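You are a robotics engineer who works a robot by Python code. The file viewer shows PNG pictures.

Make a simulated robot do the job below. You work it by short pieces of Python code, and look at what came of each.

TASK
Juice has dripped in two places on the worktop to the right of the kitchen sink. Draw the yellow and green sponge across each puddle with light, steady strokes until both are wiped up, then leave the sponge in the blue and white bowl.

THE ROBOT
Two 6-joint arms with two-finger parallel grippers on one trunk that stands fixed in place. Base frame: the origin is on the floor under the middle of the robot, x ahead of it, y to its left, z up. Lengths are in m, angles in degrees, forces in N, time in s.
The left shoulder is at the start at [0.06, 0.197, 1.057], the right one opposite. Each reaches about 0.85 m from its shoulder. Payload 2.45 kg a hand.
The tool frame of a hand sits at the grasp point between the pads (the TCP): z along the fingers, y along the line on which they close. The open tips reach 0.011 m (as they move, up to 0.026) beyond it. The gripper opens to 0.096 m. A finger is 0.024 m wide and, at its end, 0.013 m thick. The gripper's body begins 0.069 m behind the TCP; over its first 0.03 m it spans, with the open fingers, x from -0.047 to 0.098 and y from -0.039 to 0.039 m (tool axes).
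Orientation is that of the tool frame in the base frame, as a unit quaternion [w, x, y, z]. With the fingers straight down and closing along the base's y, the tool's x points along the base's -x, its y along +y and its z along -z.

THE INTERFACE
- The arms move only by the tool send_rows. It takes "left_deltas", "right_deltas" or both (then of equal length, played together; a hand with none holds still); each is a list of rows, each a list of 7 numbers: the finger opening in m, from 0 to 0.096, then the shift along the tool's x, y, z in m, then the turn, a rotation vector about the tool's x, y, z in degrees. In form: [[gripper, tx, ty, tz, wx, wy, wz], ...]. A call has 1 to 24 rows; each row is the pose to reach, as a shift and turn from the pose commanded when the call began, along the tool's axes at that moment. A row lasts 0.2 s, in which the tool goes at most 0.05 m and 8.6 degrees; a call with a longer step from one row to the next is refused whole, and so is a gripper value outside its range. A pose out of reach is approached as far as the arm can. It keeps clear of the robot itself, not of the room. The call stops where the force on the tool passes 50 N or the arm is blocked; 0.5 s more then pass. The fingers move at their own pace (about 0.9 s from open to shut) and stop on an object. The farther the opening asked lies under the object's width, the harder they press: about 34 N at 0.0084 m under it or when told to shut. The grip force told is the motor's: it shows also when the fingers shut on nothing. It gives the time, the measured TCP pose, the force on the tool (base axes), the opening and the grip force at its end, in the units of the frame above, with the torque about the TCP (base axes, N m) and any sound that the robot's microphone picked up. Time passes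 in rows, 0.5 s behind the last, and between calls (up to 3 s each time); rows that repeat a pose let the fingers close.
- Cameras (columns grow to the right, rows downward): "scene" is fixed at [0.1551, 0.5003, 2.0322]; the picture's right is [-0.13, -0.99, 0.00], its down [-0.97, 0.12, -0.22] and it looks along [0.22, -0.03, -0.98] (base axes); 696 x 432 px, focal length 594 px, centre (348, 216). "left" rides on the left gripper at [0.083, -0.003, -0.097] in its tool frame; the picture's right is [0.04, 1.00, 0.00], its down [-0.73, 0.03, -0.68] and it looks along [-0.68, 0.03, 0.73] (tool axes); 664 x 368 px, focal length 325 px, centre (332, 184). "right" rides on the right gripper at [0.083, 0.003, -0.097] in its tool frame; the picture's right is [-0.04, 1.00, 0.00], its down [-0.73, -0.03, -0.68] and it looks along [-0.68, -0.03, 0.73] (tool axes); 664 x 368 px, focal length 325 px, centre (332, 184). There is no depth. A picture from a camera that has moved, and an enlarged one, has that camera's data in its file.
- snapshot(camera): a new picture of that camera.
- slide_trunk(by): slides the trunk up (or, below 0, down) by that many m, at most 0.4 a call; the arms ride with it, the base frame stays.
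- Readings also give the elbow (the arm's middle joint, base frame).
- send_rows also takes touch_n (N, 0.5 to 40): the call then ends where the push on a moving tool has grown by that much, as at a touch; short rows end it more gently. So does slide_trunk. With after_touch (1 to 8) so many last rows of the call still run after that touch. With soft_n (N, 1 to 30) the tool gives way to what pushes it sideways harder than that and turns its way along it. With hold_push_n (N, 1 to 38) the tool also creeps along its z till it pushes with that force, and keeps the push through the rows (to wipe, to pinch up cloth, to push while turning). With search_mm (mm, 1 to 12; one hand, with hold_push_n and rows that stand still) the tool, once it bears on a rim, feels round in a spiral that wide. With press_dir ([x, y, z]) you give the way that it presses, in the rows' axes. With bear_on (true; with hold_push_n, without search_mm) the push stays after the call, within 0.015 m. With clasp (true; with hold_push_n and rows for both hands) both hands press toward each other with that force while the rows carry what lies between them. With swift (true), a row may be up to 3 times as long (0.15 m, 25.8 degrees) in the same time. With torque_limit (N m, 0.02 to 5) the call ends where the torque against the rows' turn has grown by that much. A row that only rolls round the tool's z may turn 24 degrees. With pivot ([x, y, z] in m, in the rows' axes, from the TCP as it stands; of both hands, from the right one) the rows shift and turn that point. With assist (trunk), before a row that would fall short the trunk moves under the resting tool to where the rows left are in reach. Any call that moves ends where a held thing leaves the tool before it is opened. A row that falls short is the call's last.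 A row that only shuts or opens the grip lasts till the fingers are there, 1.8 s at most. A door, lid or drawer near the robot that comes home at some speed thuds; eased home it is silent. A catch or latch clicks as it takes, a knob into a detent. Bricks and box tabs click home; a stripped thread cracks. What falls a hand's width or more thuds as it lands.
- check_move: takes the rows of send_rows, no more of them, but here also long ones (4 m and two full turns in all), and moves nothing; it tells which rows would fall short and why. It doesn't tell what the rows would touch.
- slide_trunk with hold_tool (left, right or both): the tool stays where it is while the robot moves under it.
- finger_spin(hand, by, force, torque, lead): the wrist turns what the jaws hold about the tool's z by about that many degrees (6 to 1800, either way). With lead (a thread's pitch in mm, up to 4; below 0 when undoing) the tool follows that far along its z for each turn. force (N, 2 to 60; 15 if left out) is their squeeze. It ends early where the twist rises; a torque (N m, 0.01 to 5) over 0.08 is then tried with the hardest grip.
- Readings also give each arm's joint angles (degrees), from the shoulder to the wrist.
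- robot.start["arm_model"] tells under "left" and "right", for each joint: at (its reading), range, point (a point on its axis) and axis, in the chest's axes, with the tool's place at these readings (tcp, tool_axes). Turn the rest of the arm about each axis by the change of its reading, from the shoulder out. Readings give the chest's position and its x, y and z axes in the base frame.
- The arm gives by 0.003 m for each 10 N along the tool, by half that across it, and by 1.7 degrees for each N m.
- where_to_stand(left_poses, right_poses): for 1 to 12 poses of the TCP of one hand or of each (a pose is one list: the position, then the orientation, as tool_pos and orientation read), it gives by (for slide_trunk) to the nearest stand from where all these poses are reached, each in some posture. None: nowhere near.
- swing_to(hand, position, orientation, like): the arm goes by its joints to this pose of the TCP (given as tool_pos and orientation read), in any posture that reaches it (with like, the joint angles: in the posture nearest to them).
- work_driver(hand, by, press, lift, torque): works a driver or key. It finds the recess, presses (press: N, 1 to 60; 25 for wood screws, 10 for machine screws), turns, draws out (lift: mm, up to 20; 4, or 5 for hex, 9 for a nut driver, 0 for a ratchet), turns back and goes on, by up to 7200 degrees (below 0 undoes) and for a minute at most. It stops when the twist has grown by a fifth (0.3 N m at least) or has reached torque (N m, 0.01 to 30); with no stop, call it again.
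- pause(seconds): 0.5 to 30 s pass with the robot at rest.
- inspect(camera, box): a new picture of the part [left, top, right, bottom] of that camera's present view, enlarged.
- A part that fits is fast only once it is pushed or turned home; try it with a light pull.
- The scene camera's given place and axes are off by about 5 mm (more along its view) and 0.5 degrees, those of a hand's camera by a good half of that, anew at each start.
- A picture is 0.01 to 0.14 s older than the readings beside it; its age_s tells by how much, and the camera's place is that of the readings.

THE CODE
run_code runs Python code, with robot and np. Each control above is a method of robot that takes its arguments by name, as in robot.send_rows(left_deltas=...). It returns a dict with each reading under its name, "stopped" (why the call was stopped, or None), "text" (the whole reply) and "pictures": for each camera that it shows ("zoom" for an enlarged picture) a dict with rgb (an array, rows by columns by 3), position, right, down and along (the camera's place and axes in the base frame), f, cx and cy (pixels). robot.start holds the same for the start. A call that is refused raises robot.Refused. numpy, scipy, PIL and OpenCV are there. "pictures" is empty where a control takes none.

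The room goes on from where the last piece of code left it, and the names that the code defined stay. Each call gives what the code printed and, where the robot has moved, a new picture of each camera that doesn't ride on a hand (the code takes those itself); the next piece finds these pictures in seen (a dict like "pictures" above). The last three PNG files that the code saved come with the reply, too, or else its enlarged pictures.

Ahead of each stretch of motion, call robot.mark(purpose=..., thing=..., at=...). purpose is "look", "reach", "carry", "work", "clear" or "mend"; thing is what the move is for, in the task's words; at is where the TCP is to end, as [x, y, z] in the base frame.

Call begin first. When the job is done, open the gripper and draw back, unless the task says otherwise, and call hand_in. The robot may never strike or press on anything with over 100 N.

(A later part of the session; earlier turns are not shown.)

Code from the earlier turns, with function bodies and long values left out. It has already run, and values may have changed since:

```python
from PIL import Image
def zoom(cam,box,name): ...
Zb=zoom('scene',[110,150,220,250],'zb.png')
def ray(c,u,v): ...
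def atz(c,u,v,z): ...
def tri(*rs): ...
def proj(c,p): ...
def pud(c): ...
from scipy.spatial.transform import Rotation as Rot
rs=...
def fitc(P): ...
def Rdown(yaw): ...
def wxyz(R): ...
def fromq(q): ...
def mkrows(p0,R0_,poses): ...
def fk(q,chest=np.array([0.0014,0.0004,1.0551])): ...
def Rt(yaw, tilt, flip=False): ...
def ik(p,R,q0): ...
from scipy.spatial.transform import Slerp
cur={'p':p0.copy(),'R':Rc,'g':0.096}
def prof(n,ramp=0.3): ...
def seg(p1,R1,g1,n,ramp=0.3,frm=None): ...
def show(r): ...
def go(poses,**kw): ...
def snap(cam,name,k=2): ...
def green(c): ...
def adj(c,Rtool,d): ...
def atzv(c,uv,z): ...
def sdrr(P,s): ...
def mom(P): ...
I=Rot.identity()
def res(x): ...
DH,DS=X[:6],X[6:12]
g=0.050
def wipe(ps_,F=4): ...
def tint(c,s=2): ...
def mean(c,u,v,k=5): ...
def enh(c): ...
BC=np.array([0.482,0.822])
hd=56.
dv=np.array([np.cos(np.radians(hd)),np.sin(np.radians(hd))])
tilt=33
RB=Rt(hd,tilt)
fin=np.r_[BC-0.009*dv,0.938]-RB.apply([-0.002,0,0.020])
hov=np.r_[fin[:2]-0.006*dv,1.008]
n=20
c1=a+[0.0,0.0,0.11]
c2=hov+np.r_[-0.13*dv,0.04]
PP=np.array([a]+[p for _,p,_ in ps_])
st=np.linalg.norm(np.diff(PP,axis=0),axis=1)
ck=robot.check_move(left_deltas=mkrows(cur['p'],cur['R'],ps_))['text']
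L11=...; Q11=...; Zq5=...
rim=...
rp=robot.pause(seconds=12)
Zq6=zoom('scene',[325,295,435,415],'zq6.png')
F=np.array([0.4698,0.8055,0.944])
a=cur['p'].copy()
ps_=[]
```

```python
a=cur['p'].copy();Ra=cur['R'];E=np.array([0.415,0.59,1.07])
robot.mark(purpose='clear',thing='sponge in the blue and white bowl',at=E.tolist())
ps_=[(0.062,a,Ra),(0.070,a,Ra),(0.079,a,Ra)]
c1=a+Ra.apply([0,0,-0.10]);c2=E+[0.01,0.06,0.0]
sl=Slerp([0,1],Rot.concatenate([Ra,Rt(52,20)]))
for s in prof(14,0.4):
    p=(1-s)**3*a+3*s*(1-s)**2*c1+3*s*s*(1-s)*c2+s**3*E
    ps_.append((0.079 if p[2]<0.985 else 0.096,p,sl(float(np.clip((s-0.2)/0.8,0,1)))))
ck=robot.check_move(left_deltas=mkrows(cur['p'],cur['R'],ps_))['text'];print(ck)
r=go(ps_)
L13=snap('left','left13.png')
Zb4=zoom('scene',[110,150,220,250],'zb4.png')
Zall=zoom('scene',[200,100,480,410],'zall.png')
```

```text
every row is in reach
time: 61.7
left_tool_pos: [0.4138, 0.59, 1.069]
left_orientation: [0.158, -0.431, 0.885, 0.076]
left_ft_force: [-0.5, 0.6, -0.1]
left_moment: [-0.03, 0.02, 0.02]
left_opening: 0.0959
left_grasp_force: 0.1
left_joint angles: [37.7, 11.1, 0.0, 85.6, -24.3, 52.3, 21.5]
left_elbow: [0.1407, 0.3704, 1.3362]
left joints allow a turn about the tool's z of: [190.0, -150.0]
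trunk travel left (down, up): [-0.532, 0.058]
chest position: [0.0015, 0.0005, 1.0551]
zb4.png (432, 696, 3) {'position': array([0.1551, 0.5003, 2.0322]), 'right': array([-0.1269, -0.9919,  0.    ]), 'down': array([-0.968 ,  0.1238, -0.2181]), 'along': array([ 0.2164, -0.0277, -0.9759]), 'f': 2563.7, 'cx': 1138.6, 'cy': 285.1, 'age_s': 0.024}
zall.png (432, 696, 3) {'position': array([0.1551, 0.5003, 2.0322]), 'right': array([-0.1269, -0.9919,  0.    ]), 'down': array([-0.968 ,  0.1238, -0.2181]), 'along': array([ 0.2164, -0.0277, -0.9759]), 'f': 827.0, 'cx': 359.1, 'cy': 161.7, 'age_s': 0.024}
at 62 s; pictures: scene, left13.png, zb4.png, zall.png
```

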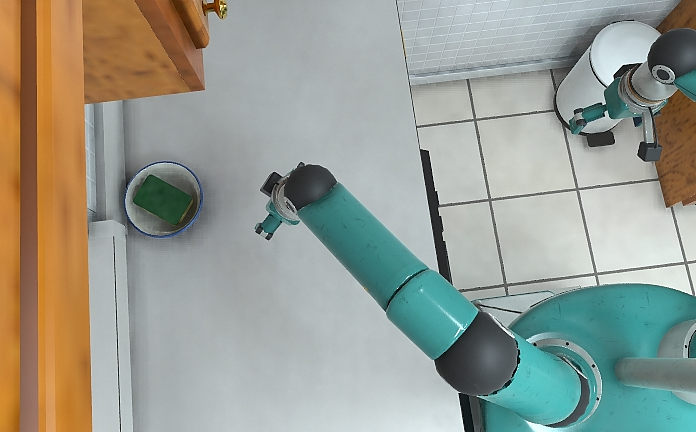

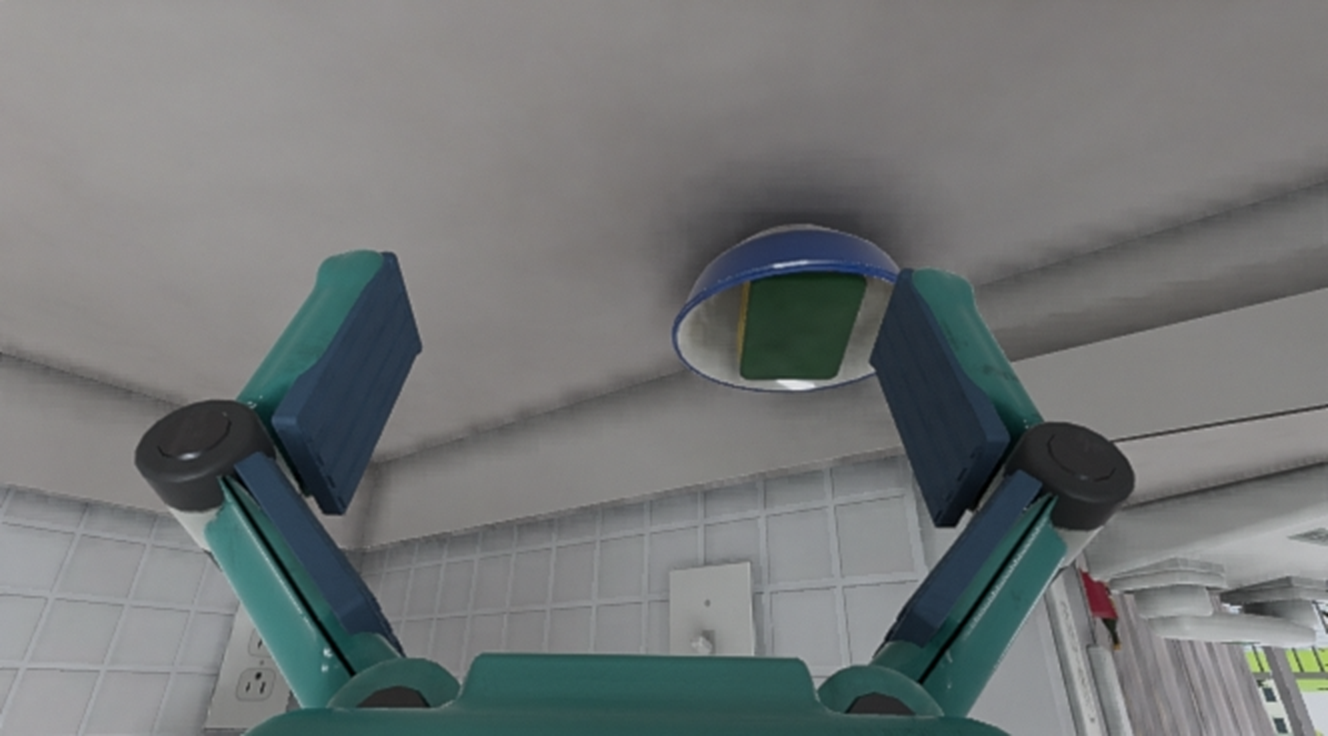

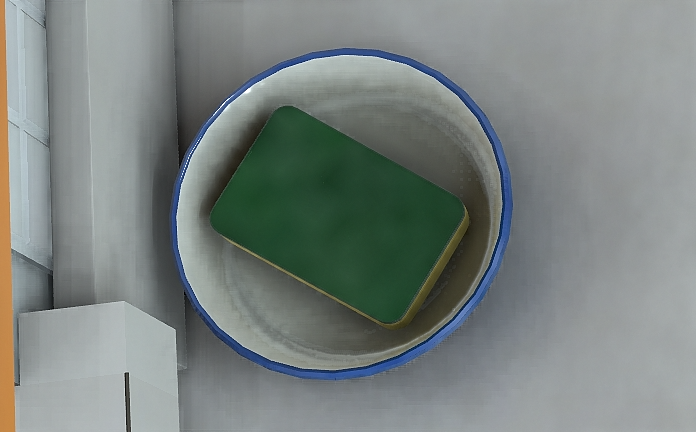

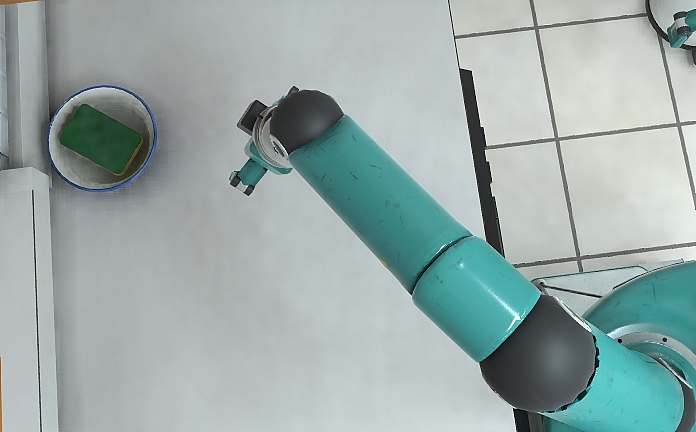

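```python
a_=zoom('scene',[300,95,410,215],'f1.png');b_=zoom('scene',[320,285,440,432],'f2.png')
```

```text
f1.png (432, 696, 3) {'position': array([0.1551, 0.5003, 2.0322]), 'right': array([-0.1269, -0.9919,  0.    ]), 'down': array([-0.968 ,  0.1238, -0.2181]), 'along': array([ 0.2164, -0.0277, -0.9759]), 'f': 2136.4, 'cx': 322.8, 'cy': 435.6, 'age_s': 0.024}
f2.png (432, 696, 3) {'position': array([0.1551, 0.5003, 2.0322]), 'right': array([-0.1269, -0.9919,  0.    ]), 'down': array([-0.968 ,  0.1238, -0.2181]), 'along': array([ 0.2164, -0.0277, -0.9759]), 'f': 1744.0, 'cx': 254.0, 'cy': -202.8, 'age_s': 0.024}
at 62 s; pictures: f1.png, f2.png
```

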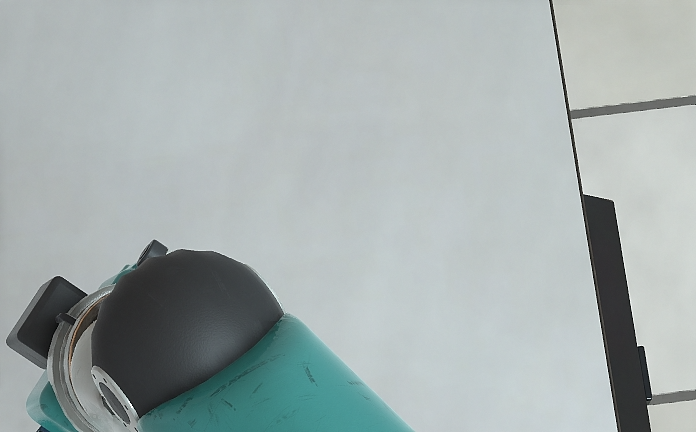

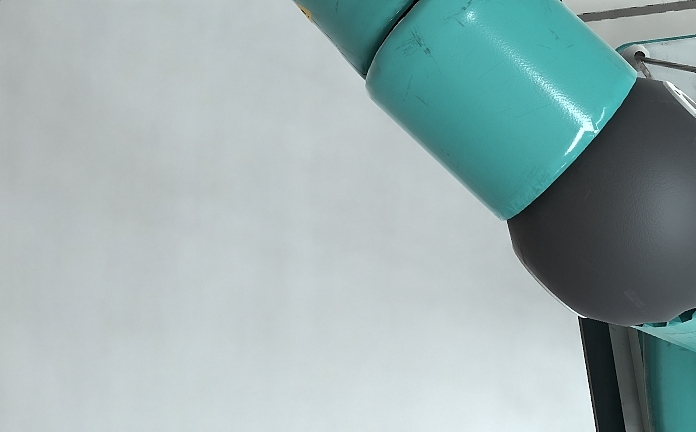

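Request:
hand_in()

```text
Handed in.
```

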